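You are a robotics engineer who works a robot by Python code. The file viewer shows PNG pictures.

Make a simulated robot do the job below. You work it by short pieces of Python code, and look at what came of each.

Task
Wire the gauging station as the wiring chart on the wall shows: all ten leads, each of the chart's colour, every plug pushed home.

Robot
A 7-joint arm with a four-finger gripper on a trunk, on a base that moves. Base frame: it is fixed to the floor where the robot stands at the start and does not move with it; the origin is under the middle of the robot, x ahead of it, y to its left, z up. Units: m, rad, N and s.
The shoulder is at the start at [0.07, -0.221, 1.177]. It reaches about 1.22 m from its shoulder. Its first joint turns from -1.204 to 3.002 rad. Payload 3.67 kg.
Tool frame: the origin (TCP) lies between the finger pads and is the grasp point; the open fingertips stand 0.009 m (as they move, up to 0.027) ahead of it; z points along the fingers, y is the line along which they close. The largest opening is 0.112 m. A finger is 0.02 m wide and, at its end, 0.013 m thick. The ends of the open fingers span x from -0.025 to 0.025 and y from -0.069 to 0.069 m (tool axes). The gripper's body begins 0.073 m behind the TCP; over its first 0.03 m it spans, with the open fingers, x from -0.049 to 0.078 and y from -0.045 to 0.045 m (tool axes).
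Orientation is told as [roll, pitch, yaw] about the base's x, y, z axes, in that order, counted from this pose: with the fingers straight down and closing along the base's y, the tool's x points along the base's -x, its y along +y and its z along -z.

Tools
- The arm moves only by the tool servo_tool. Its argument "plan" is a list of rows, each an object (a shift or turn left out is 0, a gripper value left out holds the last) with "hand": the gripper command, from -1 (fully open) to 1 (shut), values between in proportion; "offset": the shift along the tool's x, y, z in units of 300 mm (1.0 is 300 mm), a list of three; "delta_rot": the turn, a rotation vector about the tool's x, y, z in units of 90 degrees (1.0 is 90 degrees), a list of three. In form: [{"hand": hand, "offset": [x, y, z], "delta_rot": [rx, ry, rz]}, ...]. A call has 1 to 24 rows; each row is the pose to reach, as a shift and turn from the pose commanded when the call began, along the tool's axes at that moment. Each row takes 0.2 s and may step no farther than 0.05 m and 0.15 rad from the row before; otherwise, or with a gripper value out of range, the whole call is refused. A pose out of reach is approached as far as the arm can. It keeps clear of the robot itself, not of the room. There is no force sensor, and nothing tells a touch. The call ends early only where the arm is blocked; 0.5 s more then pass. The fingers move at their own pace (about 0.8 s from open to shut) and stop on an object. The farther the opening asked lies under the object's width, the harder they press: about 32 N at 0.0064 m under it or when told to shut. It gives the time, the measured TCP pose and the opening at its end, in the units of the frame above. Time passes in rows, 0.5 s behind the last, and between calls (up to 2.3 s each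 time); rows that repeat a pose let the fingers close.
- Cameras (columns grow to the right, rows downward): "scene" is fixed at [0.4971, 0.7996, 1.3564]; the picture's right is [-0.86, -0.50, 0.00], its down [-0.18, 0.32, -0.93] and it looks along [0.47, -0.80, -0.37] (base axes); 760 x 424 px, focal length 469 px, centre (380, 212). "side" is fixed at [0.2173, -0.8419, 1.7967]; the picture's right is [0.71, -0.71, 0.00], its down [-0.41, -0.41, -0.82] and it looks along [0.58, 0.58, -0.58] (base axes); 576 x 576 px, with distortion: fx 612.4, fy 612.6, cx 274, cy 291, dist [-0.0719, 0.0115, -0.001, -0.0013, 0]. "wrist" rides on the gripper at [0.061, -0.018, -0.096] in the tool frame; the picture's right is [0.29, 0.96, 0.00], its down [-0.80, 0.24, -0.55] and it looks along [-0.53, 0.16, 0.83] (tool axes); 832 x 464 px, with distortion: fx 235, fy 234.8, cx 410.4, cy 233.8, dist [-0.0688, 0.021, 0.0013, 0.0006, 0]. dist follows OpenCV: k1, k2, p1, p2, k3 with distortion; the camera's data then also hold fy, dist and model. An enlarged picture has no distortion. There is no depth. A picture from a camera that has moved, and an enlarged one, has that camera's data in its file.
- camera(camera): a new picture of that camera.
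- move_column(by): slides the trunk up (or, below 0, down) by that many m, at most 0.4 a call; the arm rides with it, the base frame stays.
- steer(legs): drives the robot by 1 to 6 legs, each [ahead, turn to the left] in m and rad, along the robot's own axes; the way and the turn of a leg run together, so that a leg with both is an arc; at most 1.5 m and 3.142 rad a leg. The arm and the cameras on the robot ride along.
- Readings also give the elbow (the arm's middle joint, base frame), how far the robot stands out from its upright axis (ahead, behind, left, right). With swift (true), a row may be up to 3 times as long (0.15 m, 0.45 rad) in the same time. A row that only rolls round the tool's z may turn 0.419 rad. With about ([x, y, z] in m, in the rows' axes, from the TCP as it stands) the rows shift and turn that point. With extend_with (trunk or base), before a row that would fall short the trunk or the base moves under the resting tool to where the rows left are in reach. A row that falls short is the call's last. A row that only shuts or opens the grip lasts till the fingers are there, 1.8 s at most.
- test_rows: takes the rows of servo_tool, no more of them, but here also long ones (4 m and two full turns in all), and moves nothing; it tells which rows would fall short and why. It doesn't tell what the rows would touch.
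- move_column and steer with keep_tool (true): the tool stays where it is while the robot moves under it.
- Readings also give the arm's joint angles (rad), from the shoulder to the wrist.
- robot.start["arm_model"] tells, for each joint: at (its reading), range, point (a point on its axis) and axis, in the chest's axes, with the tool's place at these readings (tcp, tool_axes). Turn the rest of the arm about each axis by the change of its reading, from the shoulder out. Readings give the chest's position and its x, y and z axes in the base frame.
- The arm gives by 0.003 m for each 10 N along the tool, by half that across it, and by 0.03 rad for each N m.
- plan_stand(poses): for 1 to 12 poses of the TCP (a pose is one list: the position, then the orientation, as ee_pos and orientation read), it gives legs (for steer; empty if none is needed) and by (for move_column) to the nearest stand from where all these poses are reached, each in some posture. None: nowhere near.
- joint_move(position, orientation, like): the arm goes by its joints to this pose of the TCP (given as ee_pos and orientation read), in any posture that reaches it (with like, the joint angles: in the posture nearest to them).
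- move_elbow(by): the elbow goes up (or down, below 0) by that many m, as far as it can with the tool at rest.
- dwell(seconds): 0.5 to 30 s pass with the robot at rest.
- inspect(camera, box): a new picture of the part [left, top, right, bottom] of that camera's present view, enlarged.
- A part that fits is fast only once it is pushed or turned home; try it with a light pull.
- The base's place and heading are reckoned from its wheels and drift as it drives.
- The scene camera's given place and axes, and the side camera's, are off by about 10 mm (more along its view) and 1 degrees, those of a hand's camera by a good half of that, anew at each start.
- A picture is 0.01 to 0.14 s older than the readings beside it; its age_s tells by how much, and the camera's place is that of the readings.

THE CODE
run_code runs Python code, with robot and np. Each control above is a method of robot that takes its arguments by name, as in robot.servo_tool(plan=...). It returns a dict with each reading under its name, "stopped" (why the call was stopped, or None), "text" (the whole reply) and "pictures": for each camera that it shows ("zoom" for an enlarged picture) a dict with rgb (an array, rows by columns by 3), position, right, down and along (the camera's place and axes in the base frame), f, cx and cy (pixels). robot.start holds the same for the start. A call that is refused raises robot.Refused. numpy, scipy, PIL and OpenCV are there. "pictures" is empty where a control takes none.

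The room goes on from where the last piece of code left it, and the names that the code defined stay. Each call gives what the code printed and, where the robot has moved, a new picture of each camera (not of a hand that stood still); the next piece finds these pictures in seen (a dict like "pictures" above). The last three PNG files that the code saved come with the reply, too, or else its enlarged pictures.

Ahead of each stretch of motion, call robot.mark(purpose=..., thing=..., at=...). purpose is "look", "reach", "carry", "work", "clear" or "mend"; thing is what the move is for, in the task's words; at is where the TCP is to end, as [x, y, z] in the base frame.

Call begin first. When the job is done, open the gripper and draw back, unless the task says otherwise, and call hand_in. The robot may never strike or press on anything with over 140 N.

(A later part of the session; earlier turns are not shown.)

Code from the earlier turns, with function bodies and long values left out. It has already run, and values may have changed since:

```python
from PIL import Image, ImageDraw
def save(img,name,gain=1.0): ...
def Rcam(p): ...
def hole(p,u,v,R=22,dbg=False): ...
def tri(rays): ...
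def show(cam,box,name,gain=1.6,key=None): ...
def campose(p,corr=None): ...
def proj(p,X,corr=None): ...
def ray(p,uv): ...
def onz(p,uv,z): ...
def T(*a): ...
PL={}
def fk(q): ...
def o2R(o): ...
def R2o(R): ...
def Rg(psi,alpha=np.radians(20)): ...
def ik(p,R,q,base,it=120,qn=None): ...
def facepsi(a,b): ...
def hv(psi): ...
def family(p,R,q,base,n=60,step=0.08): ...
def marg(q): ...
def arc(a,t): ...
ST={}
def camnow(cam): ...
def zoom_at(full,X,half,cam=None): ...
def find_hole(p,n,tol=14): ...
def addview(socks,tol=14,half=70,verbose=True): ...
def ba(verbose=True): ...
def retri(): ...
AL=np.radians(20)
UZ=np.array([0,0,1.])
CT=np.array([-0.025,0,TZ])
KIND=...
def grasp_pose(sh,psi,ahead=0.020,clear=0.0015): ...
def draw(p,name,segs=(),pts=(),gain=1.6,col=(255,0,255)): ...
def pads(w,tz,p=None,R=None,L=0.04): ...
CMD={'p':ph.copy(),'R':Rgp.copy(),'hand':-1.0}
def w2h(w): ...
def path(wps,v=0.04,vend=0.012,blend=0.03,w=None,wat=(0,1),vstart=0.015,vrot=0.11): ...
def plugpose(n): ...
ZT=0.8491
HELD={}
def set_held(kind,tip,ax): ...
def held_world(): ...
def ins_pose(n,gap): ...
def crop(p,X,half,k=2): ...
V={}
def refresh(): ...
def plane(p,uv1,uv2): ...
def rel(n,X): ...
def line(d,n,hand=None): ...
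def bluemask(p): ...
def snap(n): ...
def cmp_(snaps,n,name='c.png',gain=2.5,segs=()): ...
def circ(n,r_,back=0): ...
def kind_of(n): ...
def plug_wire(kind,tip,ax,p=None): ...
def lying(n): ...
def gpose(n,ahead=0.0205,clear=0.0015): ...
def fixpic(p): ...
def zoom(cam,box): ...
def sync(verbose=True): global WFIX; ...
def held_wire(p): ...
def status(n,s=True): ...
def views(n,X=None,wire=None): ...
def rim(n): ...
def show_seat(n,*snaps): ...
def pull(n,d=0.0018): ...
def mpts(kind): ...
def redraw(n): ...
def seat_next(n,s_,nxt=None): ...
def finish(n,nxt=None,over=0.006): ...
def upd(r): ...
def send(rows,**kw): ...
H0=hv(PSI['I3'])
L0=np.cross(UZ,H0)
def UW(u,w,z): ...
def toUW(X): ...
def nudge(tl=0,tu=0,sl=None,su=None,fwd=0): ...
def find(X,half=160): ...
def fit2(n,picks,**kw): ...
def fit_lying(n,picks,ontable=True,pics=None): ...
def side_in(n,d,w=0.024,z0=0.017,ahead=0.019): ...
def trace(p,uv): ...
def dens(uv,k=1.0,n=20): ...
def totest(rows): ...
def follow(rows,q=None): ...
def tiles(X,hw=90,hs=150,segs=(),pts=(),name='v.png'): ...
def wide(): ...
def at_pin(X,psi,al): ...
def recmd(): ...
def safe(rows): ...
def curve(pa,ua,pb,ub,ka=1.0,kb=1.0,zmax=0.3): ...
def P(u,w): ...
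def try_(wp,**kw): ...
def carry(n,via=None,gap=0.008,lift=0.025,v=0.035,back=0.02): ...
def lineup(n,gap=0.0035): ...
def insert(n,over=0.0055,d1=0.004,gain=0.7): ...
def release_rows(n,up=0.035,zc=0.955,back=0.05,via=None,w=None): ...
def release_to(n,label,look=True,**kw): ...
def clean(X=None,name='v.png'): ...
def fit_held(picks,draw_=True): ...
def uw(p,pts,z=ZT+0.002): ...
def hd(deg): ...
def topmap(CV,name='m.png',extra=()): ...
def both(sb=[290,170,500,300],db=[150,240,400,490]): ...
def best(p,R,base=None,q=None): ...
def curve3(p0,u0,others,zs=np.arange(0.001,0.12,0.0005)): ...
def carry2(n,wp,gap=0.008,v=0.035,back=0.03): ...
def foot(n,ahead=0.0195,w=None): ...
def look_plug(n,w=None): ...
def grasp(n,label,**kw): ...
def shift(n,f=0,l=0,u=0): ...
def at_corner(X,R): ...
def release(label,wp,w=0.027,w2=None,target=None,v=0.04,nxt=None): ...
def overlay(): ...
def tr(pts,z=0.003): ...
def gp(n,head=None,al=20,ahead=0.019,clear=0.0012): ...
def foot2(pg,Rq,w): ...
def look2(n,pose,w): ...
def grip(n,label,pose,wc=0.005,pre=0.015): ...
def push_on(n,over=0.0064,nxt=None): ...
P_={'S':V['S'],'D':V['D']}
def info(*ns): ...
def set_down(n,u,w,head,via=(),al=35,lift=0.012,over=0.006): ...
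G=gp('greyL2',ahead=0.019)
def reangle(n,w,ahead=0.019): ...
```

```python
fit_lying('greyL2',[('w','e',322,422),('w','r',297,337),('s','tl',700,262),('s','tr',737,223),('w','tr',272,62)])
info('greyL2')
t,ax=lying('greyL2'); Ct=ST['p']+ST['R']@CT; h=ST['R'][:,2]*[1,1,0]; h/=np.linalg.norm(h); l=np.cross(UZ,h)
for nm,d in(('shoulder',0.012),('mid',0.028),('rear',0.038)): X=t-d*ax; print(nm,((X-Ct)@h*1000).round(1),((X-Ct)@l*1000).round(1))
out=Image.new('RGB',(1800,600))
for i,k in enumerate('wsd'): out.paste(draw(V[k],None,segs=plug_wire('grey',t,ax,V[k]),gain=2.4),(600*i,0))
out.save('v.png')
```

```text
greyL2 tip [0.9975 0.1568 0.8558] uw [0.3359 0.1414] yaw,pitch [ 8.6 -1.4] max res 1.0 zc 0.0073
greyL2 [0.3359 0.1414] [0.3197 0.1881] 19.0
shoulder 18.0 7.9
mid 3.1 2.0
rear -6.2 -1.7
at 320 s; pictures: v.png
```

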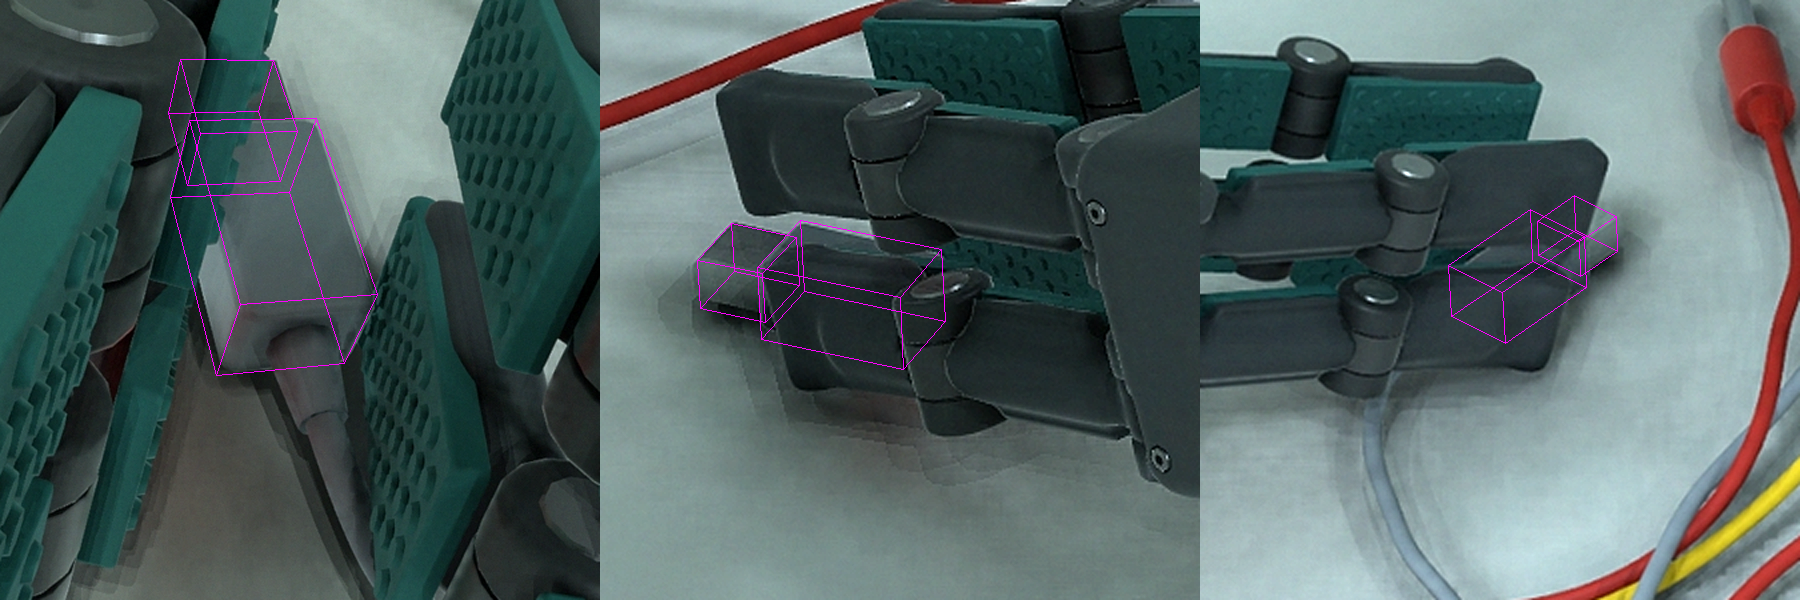

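```python
R=Rg(hd(2)); pg,_=at_corner(CMD['p']+CMD['R']@CT+0.001*l,R)
send([(pg,R,CMD['hand']),(pg,R,w2h(0.005))]); sync()
h=ST['R'][:,2]*[1,1,0]; h/=np.linalg.norm(h); Ct=ST['p']+ST['R']@CT
tip=Ct+0.031*h; tip[2]=ZT+0.0068; set_held('grey',tip,h); overlay()
```

```text
t 320.9 w 0.0163 err [ 1.4 -0.2 -0.5] [ 1. -5.  1.] q [1.6 0.5 0.5 1.6 0.4 1.4 2.6] elz 1.3749
  pnp ['JD', 'JC'] [-1.5  0.7  1.2  0.4 -0.2  0.2] res 1.0 true-cmd [-0.5 -1.   1. ]
  pnp ['JD', 'JC'] [-1.4  0.7  1.2  0.4 -0.2  0.2] res 0.9 true-cmd [-0.5 -1.   1. ]
at 321 s; pictures: scene, wrist, side, v.png
```

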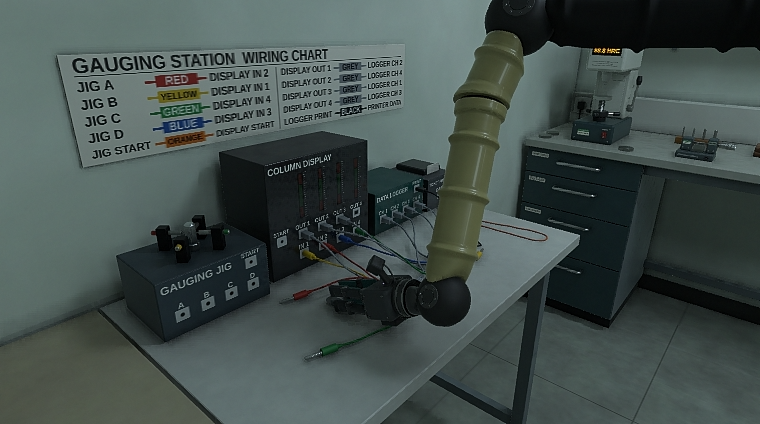

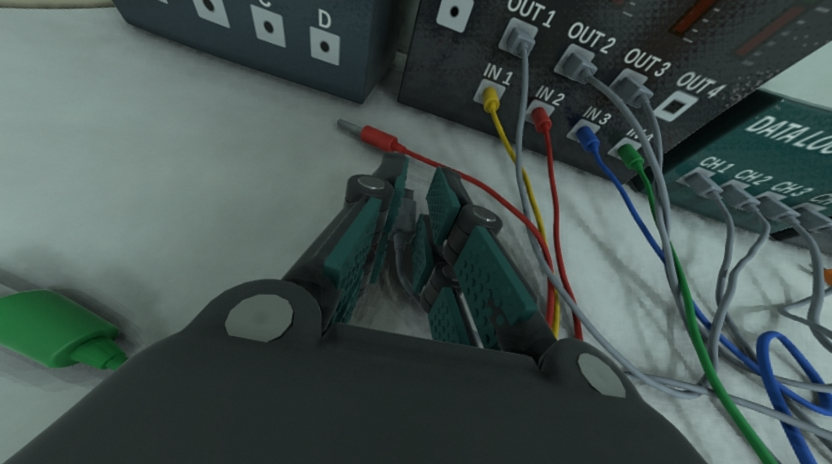

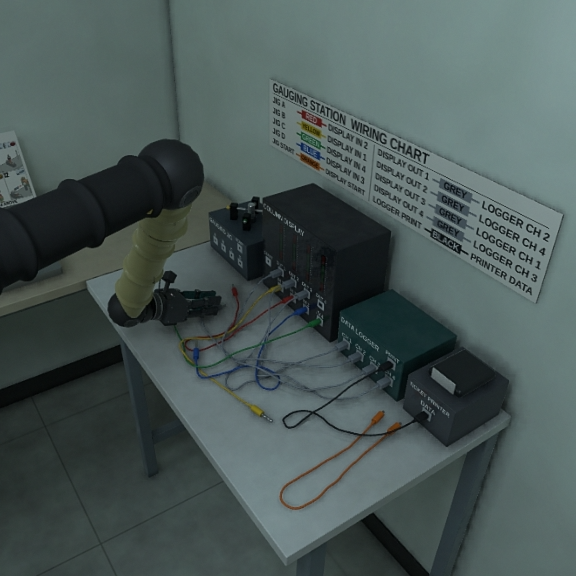

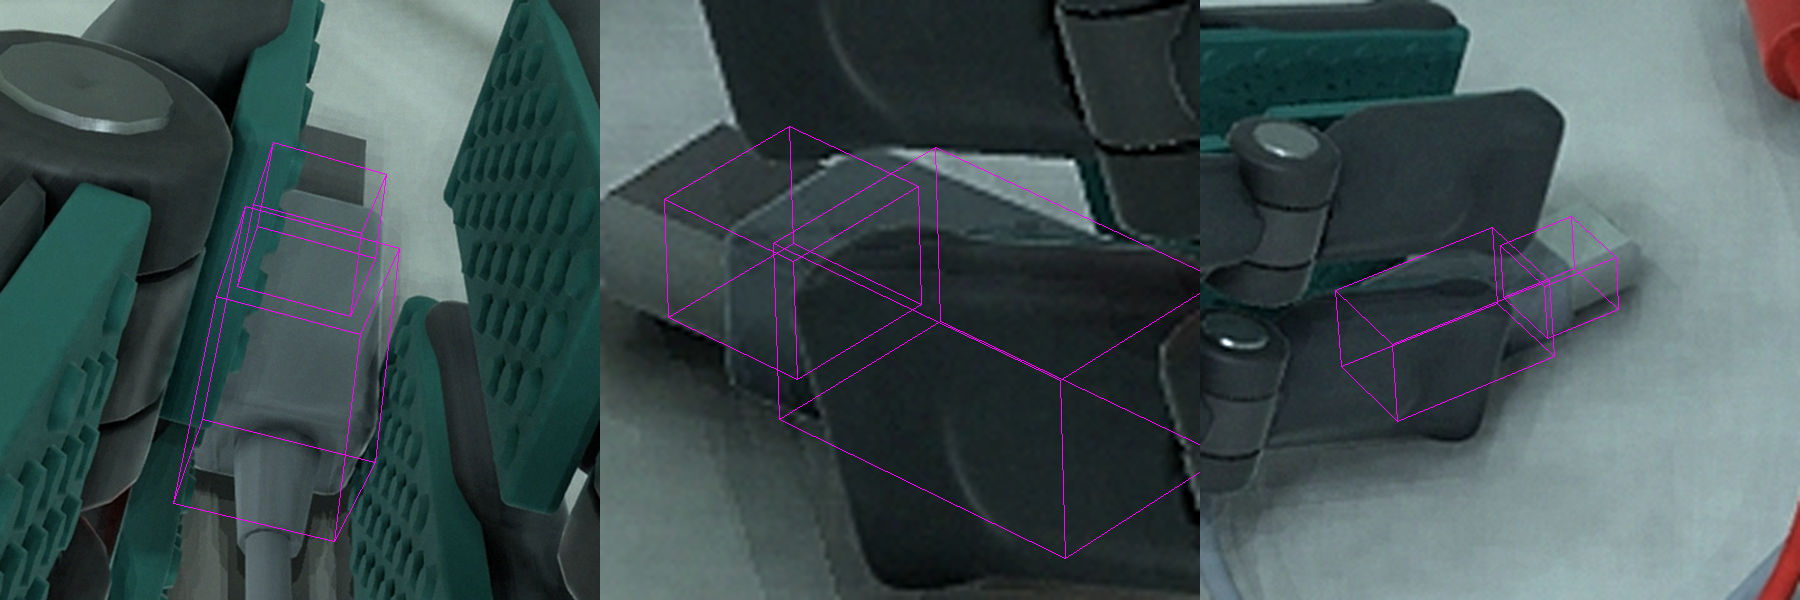

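```python
fit_held([('w','tr',367,141),('w','ftr',383,208),('w','rbr',338,490),('w','rbl',195,465),('s','tl',606,197),('s','tr',728,127),('s','ftl',732,232),('s','fbl',730,385),('d','tl',1592,199),('d','tr',1635,242)])
sh=HELD['tip']-0.012*HELD['ax']; print('ahead',(sh-CT)@HELD['ax'])
```

```text
{'kind': 'grey', 'tip': array([-0.0088, -0.0019,  0.0581]), 'ax': array([ 0.3074, -0.047 ,  0.9504]), 'label': 'grey lead'} alpha 17.9 res [ 1.2  0.1  0.7  1.   0.2  0.1 -1.4 -1.1 -0.2 -0.5 -0.6 -1.4 -1.1 -0.   0.7  1.9 -1.2  0.9  0.1 -0.1 -1.3 -2.3]
clearance to face [np.float64(17.0), np.float64(13.9), np.float64(7.7)] heights [np.float64(-5.6), np.float64(13.4), np.float64(22.9), np.float64(41.9)]
ahead 0.023113081080916722
at 321 s; pictures: v.png
```

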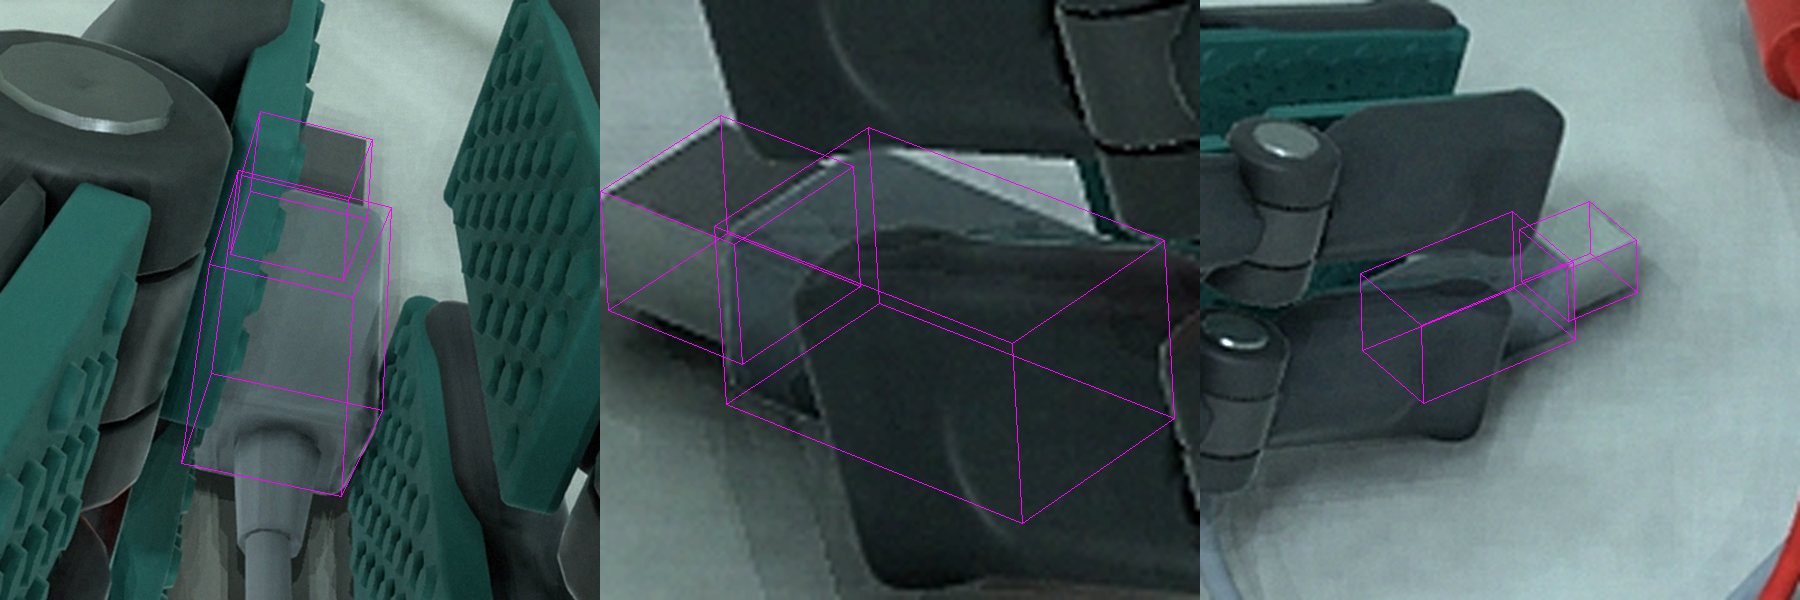

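```python
import inspect as _i
overlay(); both()
```

```text
pnp ['JD', 'JC'] [-1.4  0.7  1.2  0.4 -0.2  0.2] res 1.0 true-cmd [-0.5 -1.   1. ]
at 321 s; pictures: v.png, a.png, b.png
```

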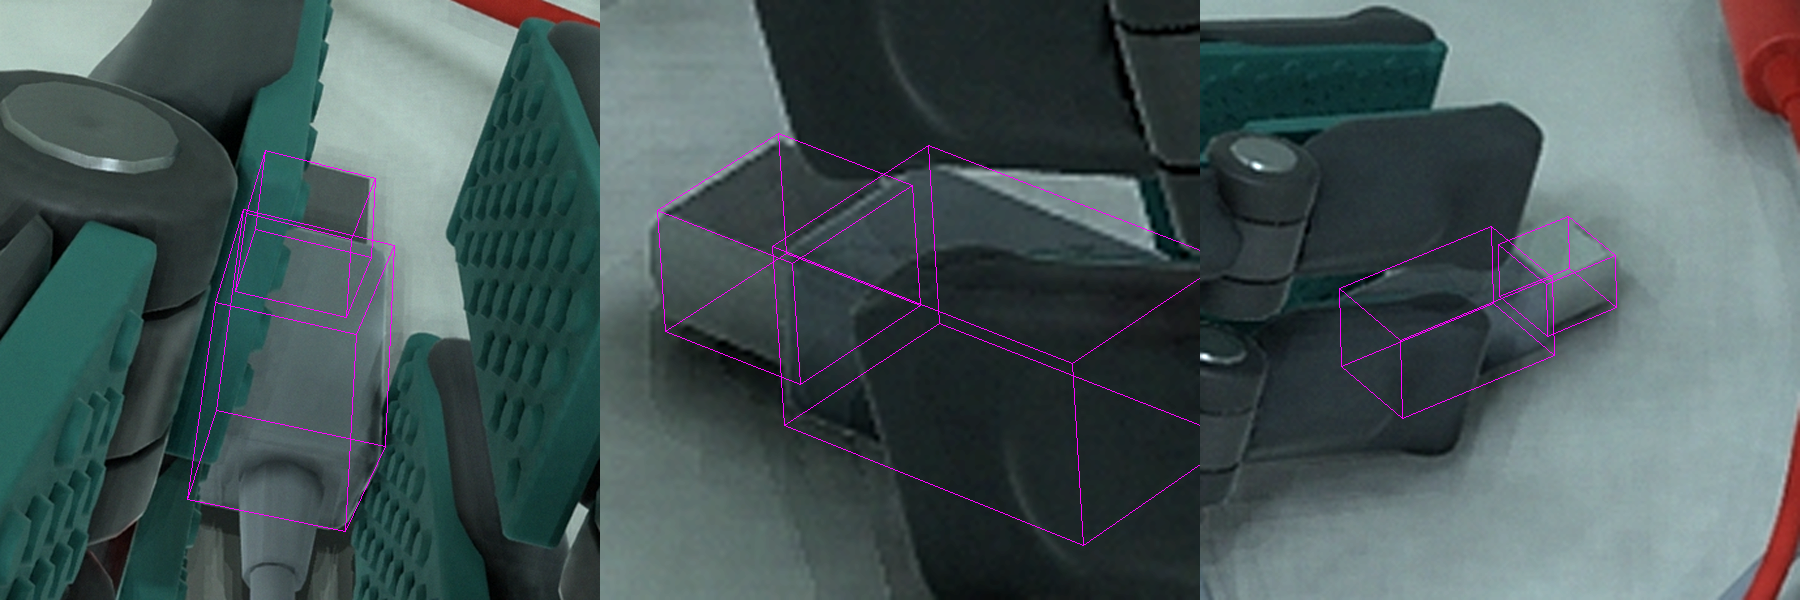

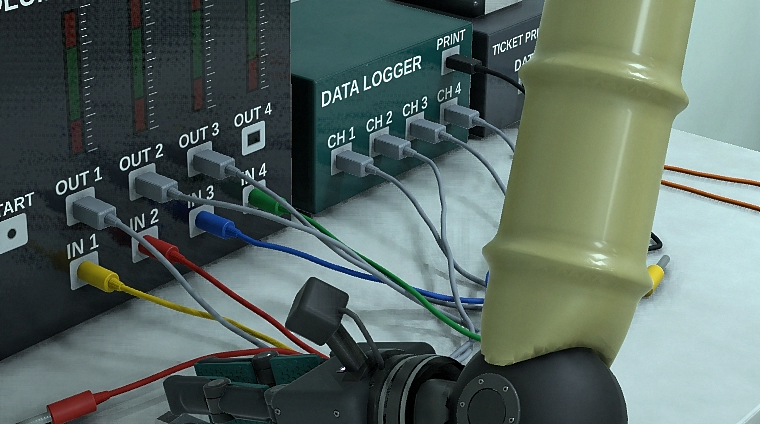

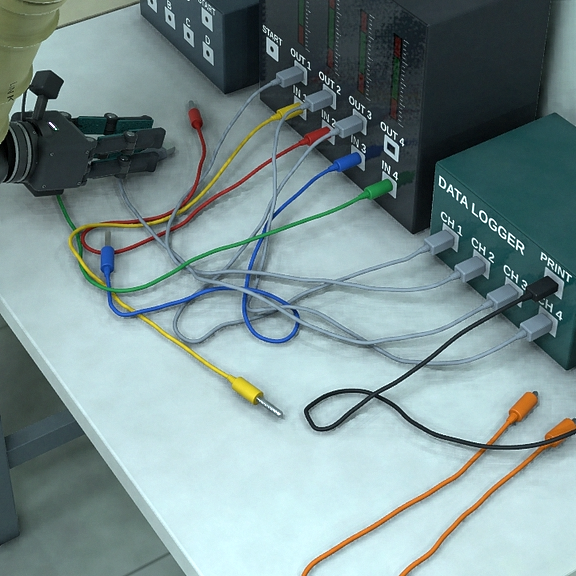

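```python
h=CMD['R'][:,2]*[1,1,0]; h/=np.linalg.norm(h)
tip0,ax0=held_world(); p1=CMD['p']+0.0053*h; R1=CMD['R']
robot.mark(purpose='mend',thing='grey lead',at=p1.tolist())
send([(CMD['p'],R1,w2h(0.0197)),(p1,R1,w2h(0.0197)),(p1,R1,w2h(0.005))])
sync(); 
a2=h*np.sqrt(1-ax0[2]**2)+ax0[2]*UZ
set_held('grey',tip0+0.001*h,a2); print(HELD); overlay()
```

```text
t 322.3 w 0.0169 err [1.  0.1 0.2] [-0.  1.  0.] q [1.6 0.5 0.5 1.6 0.4 1.4 2.6] elz 1.3749
  pnp ['JD', 'JC'] [-0.9 -0.4  1.5  0.2 -0.2  0. ] res 1.0 true-cmd [-0.5 -0.1  0.7]
{'kind': 'grey', 'tip': array([-0.0098,  0.    ,  0.0541]), 'ax': array([0.3101, 0.    , 0.9507]), 'label': 'grey lead'}
  pnp ['JD', 'JC'] [-0.9 -0.4  1.5  0.2 -0.2  0. ] res 0.9 true-cmd [-0.6 -0.1  0.6]
at 331 s; pictures: scene, wrist, side, v.png
```

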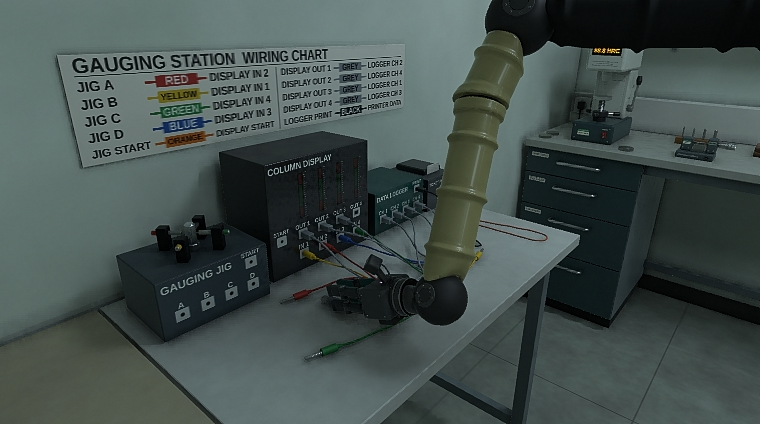

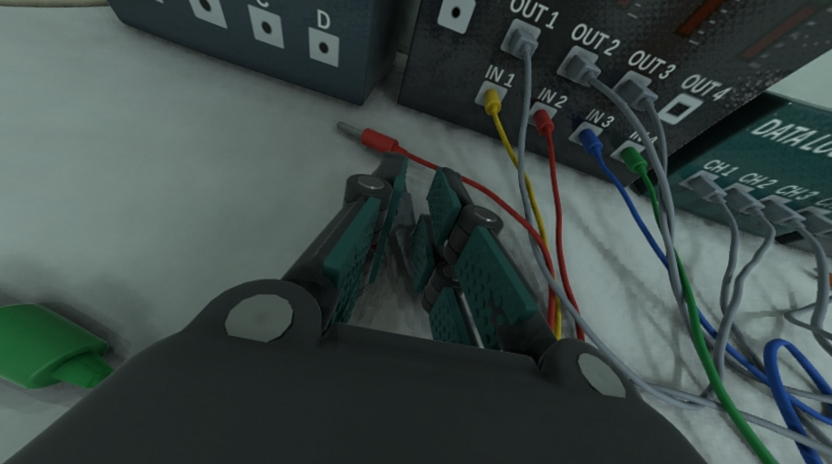

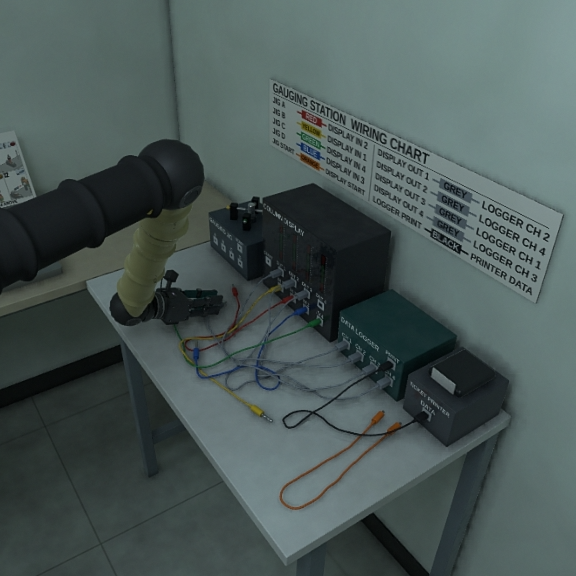

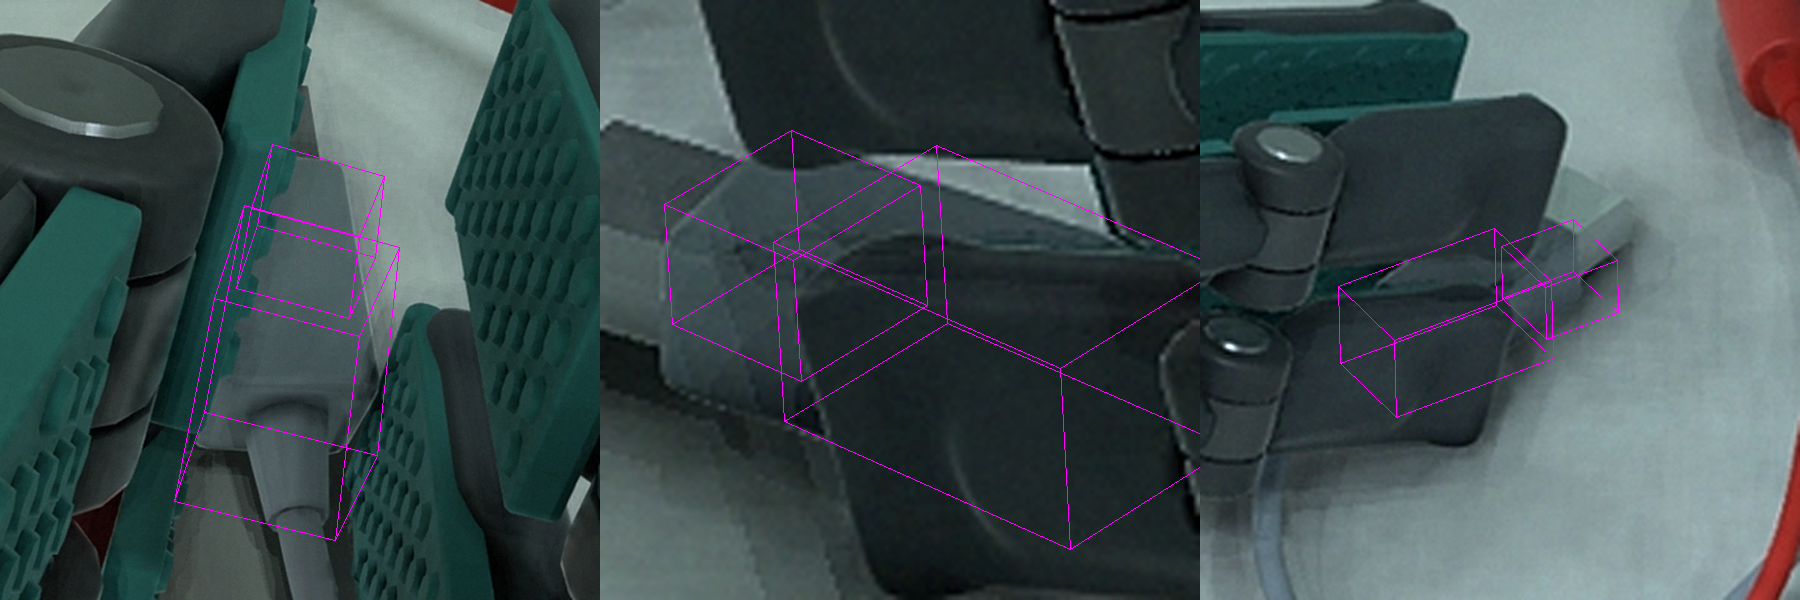

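```python
tip,ax=held_world(); clean(tip-0.008*ax); 
V['D']=zoom('side',[160,255,270,365]); save(V['D']['rgb'],'b.png',1.9)
V['S']=zoom('scene',[290,250,430,340]); save(V['S']['rgb'],'a.png',1.9)
print(ST['width'])
```

```text
pnp ['JD', 'JC'] [-0.8 -0.3  1.5  0.2 -0.2  0. ] res 0.8 true-cmd [-0.5 -0.1  0.6]
0.0169
at 340 s; pictures: v.png, b.png, a.png
```

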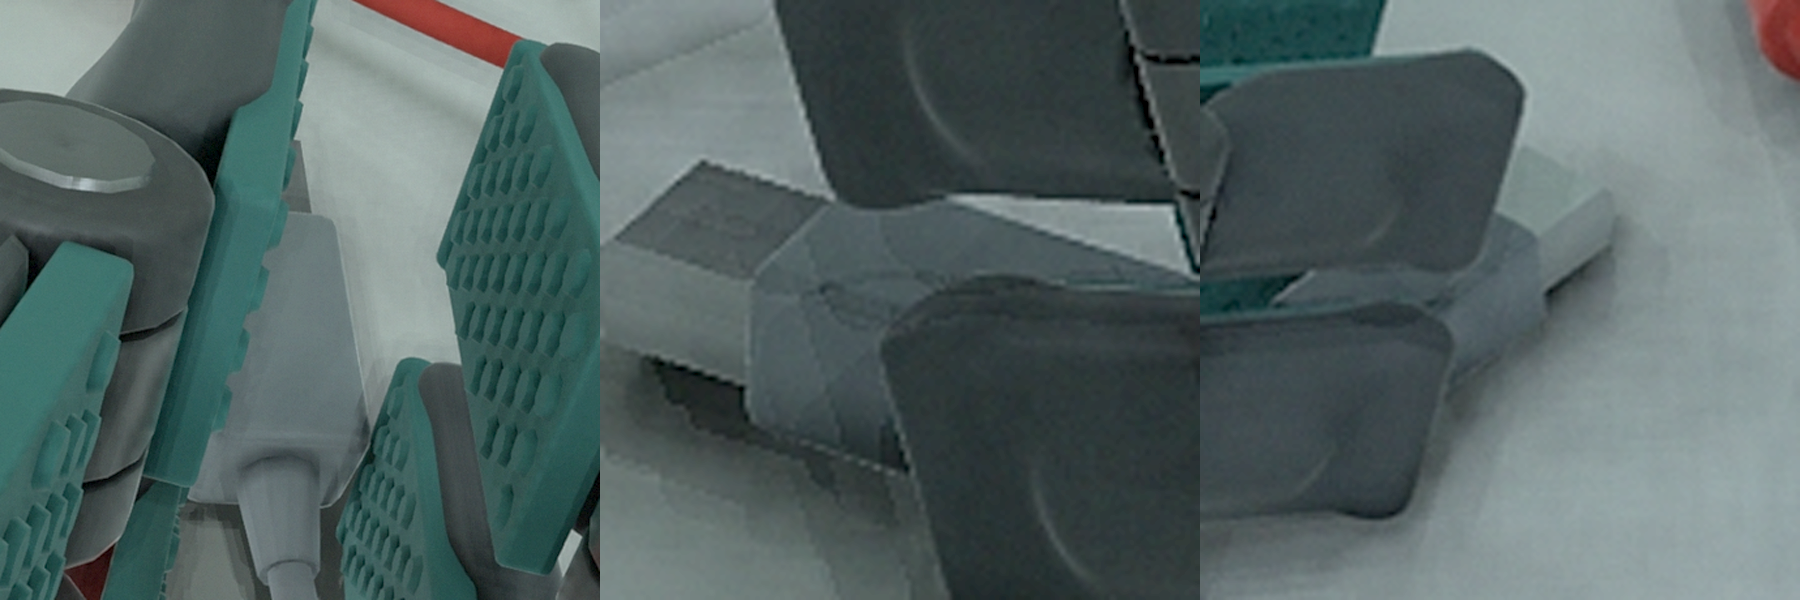

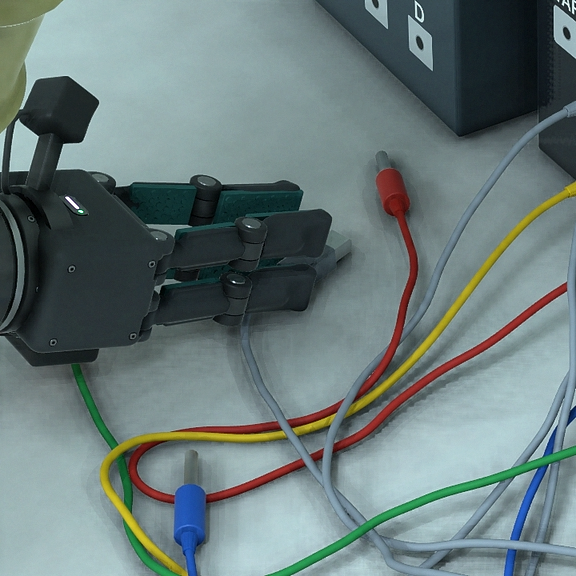

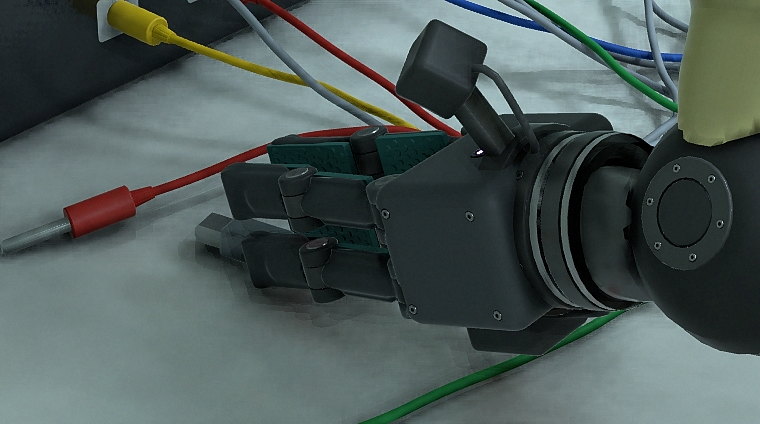

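```python
fit_lying('greyL2',[('s','tl',615,243),('s','tr',703,161),('d','tr',1610,189),('w','tr',300,142),('w','e',290,580)],ontable=False)
info('greyL2'); t,ax=lying('greyL2')
C=ST['p']+ST['R']@CT; h=ST['R'][:,2]*[1,1,0]; h/=np.linalg.norm(h); l=np.cross(UZ,h)
for nm,X in (('tip',t),('sh',t-0.012*ax),('rear',t-0.038*ax)): print(nm,((X-C)@h*1000).round(1),((X-C)@l*1000).round(1),((X[2]-ZT)*1000).round(1))
out=Image.new('RGB',(1800,600))
for i,c in enumerate('wsd'): out.paste(draw(V[c],None,segs=plug_wire('grey',t,ax,V[c]),gain=2.4),(600*i,0))
out.save('v.png')
```

```text
greyL2 tip [1.0105 0.1552 0.8581] uw [0.3367 0.1283] yaw,pitch [6.1 2.8] max res 1.0 zc 0.0078
greyL2 [0.3367 0.1283] [0.3226 0.1757] 17.0
tip 37.7 9.2 9.0
sh 26.1 6.2 8.5
rear 0.9 -0.2 7.2
at 340 s; pictures: v.png
```

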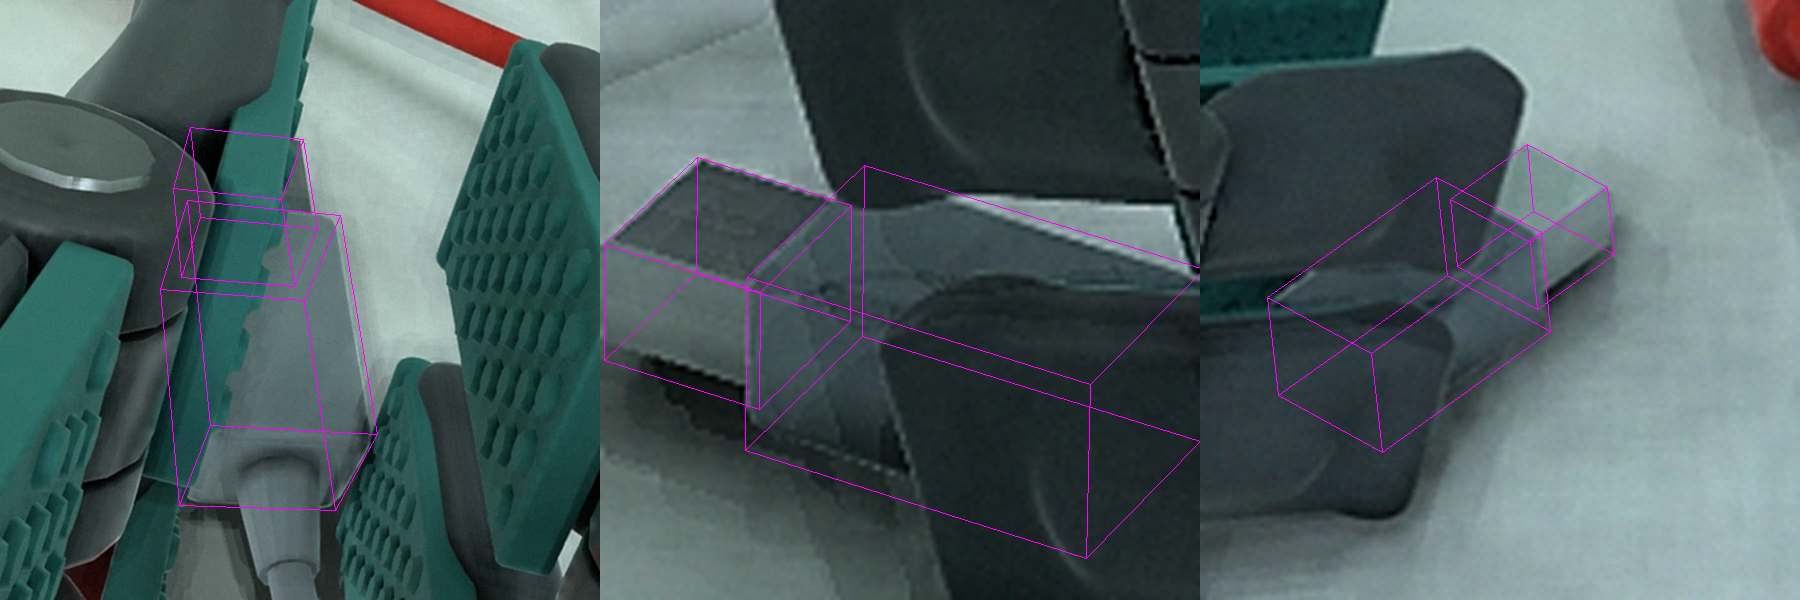

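```python
robot.mark(purpose='mend',thing='grey lead',at=CMD['p'].tolist())
send([(CMD['p'],CMD['R'],w2h(0.029))])
t,ax=lying('greyL2'); clean(t-0.018*ax)
V['D']=zoom('side',[160,255,270,365]); save(V['D']['rgb'],'b.png',1.9)
```

```text
t 340.5 w 0.0288 err [1.2 0.5 0.8] [-1. -0.  1.] q [1.6 0.5 0.5 1.6 0.4 1.4 2.6] elz 1.3716
  pnp ['JD', 'JC'] [-0.7  0.5  1.2  0.2 -0.2  0.2] res 0.5 true-cmd [-0.8 -0.9  0.7]
at 341 s; pictures: scene, wrist, side, v.png, b.png
```

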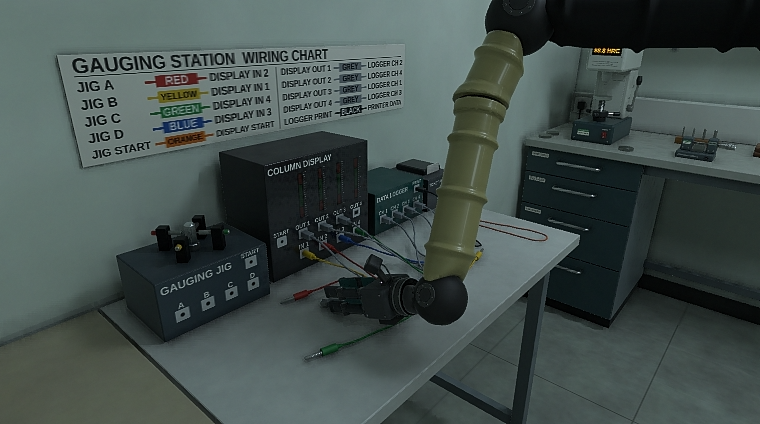

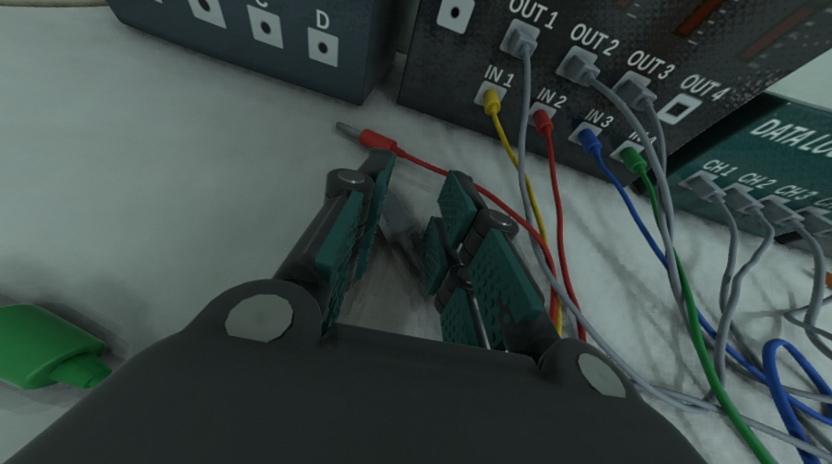

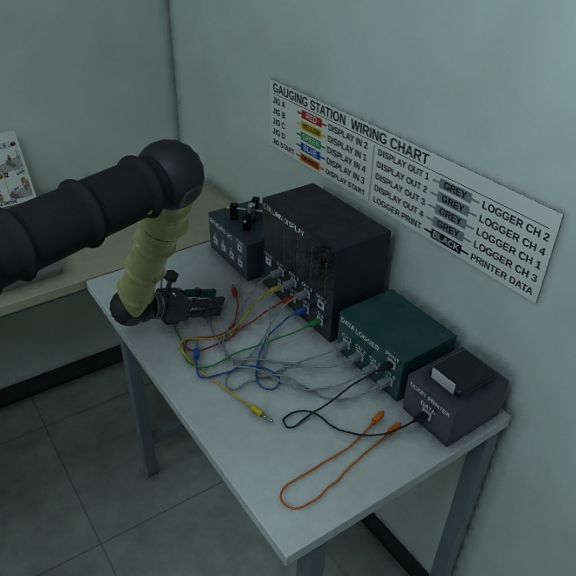

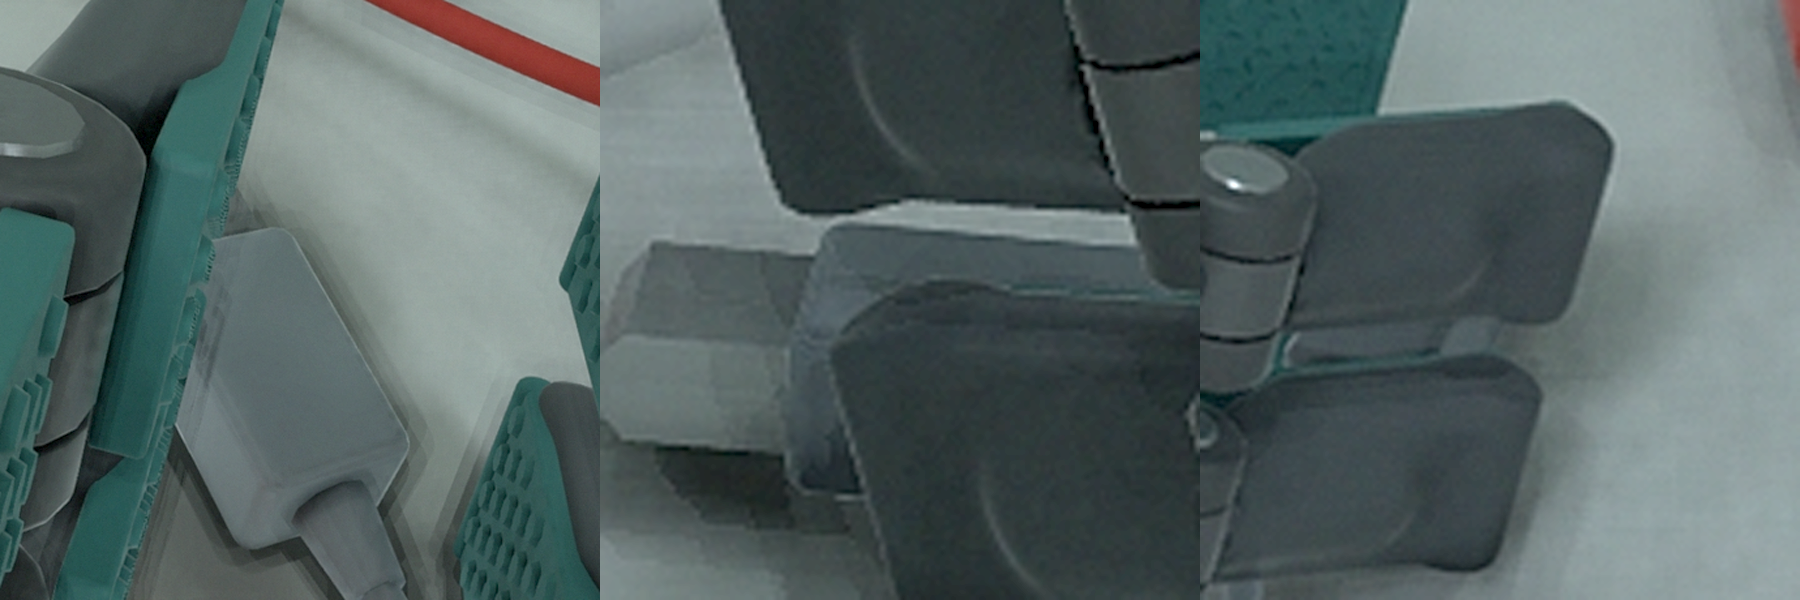

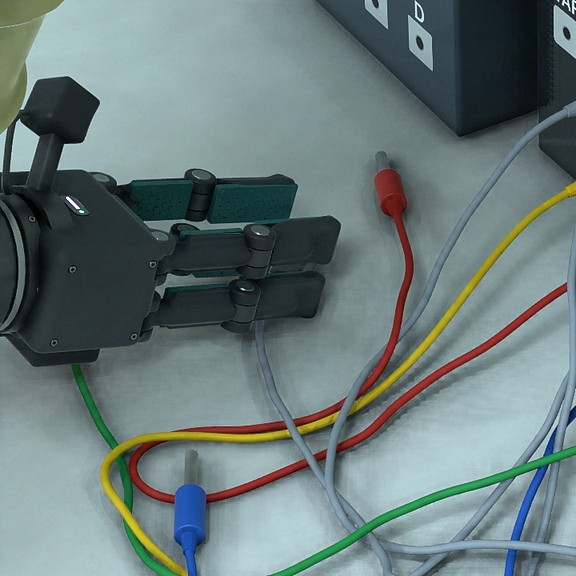

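```python
_m0=mpts
def mpts(kind):
    M=_m0(kind); k=KIND[kind]; a,b=k['pin'],k['pin']+k['body']; w_,h_=k['w']/2-0.0004,k['h']-0.0004
    M.update({'ftl':(a+.0004,w_,h_),'ftr':(a+.0004,-w_,h_),'fbl':(a+.0004,w_,-h_),'fbr':(a+.0004,-w_,-h_),'rtl':(b-.0004,w_,h_),'rtr':(b-.0004,-w_,h_),'rbl':(b-.0004,w_,-h_),'rbr':(b-.0004,-w_,-h_)})
    return M
fit_lying('greyL2',[('s','tl',613,340),('s','tr',652,243),('w','ftr',286,229),('w','rtr',409,441),('w','rbl',245,546),('s','ftr',829,226)])
info('greyL2'); t,ax=lying('greyL2')
C=ST['p']+ST['R']@CT; h=ST['R'][:,2]*[1,1,0]; h/=np.linalg.norm(h); l=np.cross(UZ,h)
for nm,X in (('tip',t),('sh',t-0.012*ax),('rear',t-0.038*ax)): print(nm,((X-C)@h*1000).round(1),((X-C)@l*1000).round(1),((X[2]-ZT)*1000).round(1))
out=Image.new('RGB',(1800,600))
for i,c in enumerate('wsd'): out.paste(draw(V[c],None,segs=plug_wire('grey',t,ax,V[c]),gain=2.4),(600*i,0))
out.save('v.png')
# the hand's under-box for some headings
def underbox(pg,R): return [[pg+R@np.array([x,y,z]) for x,y,z in ((-0.063,-0.02,-0.075),(-0.063,0.02,-0.075),(-0.063,0.02,-0.12),(-0.063,-0.02,-0.12),(-0.063,-0.02,-0.075))]]
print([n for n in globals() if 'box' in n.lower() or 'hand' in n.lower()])
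V['D']=zoom('side',[150,270,290,410]); 
segs=[]
for hdg in (20,30,42):
    pg,R=gp('greyL2',hdg,20); C=pg+R@CT; hh=hv(hd(hdg)); ll=np.cross(UZ,hh)
    segs.append([np.r_[(C-a*hh+b*ll)[:2],ZT+0.008] for a,b in ((0.12,-0.02),(0.12,0.02),(0.16,0.02),(0.16,-0.02),(0.12,-0.02))])
draw(V['D'],'b.png',segs=segs,gain=2);
```

```text
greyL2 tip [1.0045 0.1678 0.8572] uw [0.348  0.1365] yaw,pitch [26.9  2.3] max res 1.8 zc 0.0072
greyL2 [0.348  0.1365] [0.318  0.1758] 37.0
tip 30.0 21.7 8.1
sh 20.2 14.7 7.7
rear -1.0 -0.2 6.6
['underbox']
at 341 s; pictures: v.png, b.png
```

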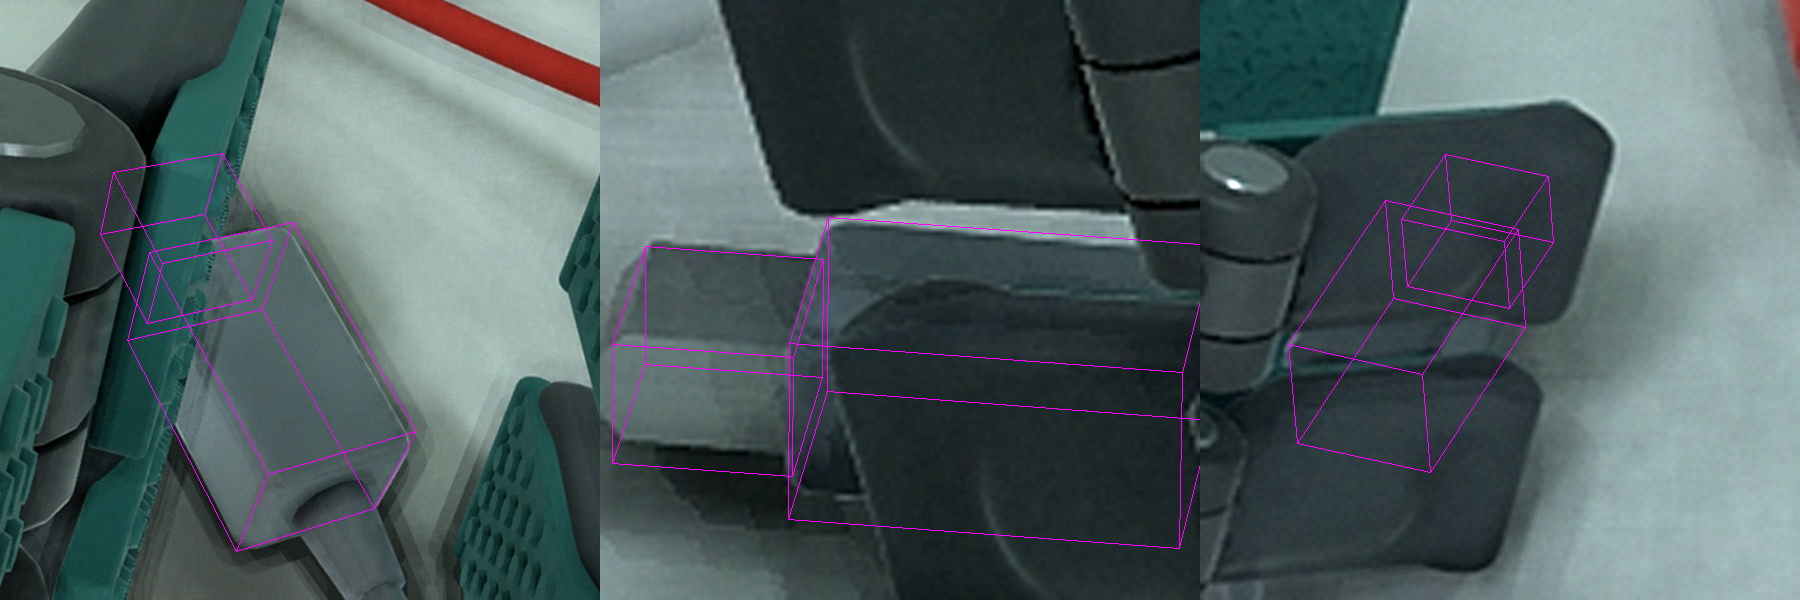

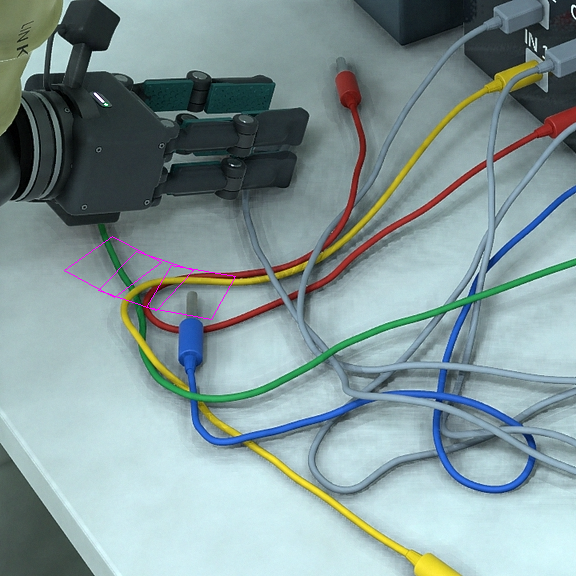

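```python
pose=gp('greyL2',33,21.5,ahead=0.0188); pg,Rq=pose
b=np.clip(ST['p']-CMD['p'],-0.0012,0.0012)*0.7
C0=CMD['p']+CMD['R']@CT; C1=pg-b+Rq@CT; psi0=np.arctan2(CMD['R'][1,2],CMD['R'][0,2]); psi1=hd(33)
rows=[]
for f,g,z in ((0.15,0,0.001),(0.36,0,0.002),(0.58,0.1,0.002),(0.8,0.35,0.002),(0.94,0.75,0.001),(1,1,0)):
    rows.append(at_corner(C0+(C1-C0)*g+z*UZ,Rg(psi0+(psi1-psi0)*f,np.radians(20+1.5*min(1,2*f))))+(CMD['hand'],))
robot.mark(purpose='mend',thing='grey lead',at=pg.tolist())
send(safe(rows)); look2('greyL2',(ST['p'],ST['R']),0.029)
t,ax=lying('greyL2'); C=ST['p']+ST['R']@CT; h=ST['R'][:,2]*[1,1,0]; h/=np.linalg.norm(h); l=np.cross(UZ,h)
for nm,X in (('tip',t),('sh',t-0.012*ax),('rear',t-0.038*ax)): print(nm,((X-C)@h*1000).round(1),((X-C)@l*1000).round(1),((X[2]-ZT)*1000).round(1))
print('corner z',C[2]-ZT)
```

```text
t 342.2 w 0.0288 err [-1.  -0.1  0.9] [ 0.  2. -1.] q [ 1.7  0.6  0.4  1.7 -0.2  1.1  2.7] elz 1.3983
  pnp ['DS', 'JD', 'JC', 'JB'] [-1.   0.   1.  -0.2 -0.1  0.2] res 0.4 true-cmd [-1.  -1.   1.3]
tip 31.3 2.5 8.1
sh 19.3 1.6 7.7
rear -6.6 -0.3 6.6
corner z 0.001992104124046934
at 342 s; pictures: scene, wrist, side, v.png
```

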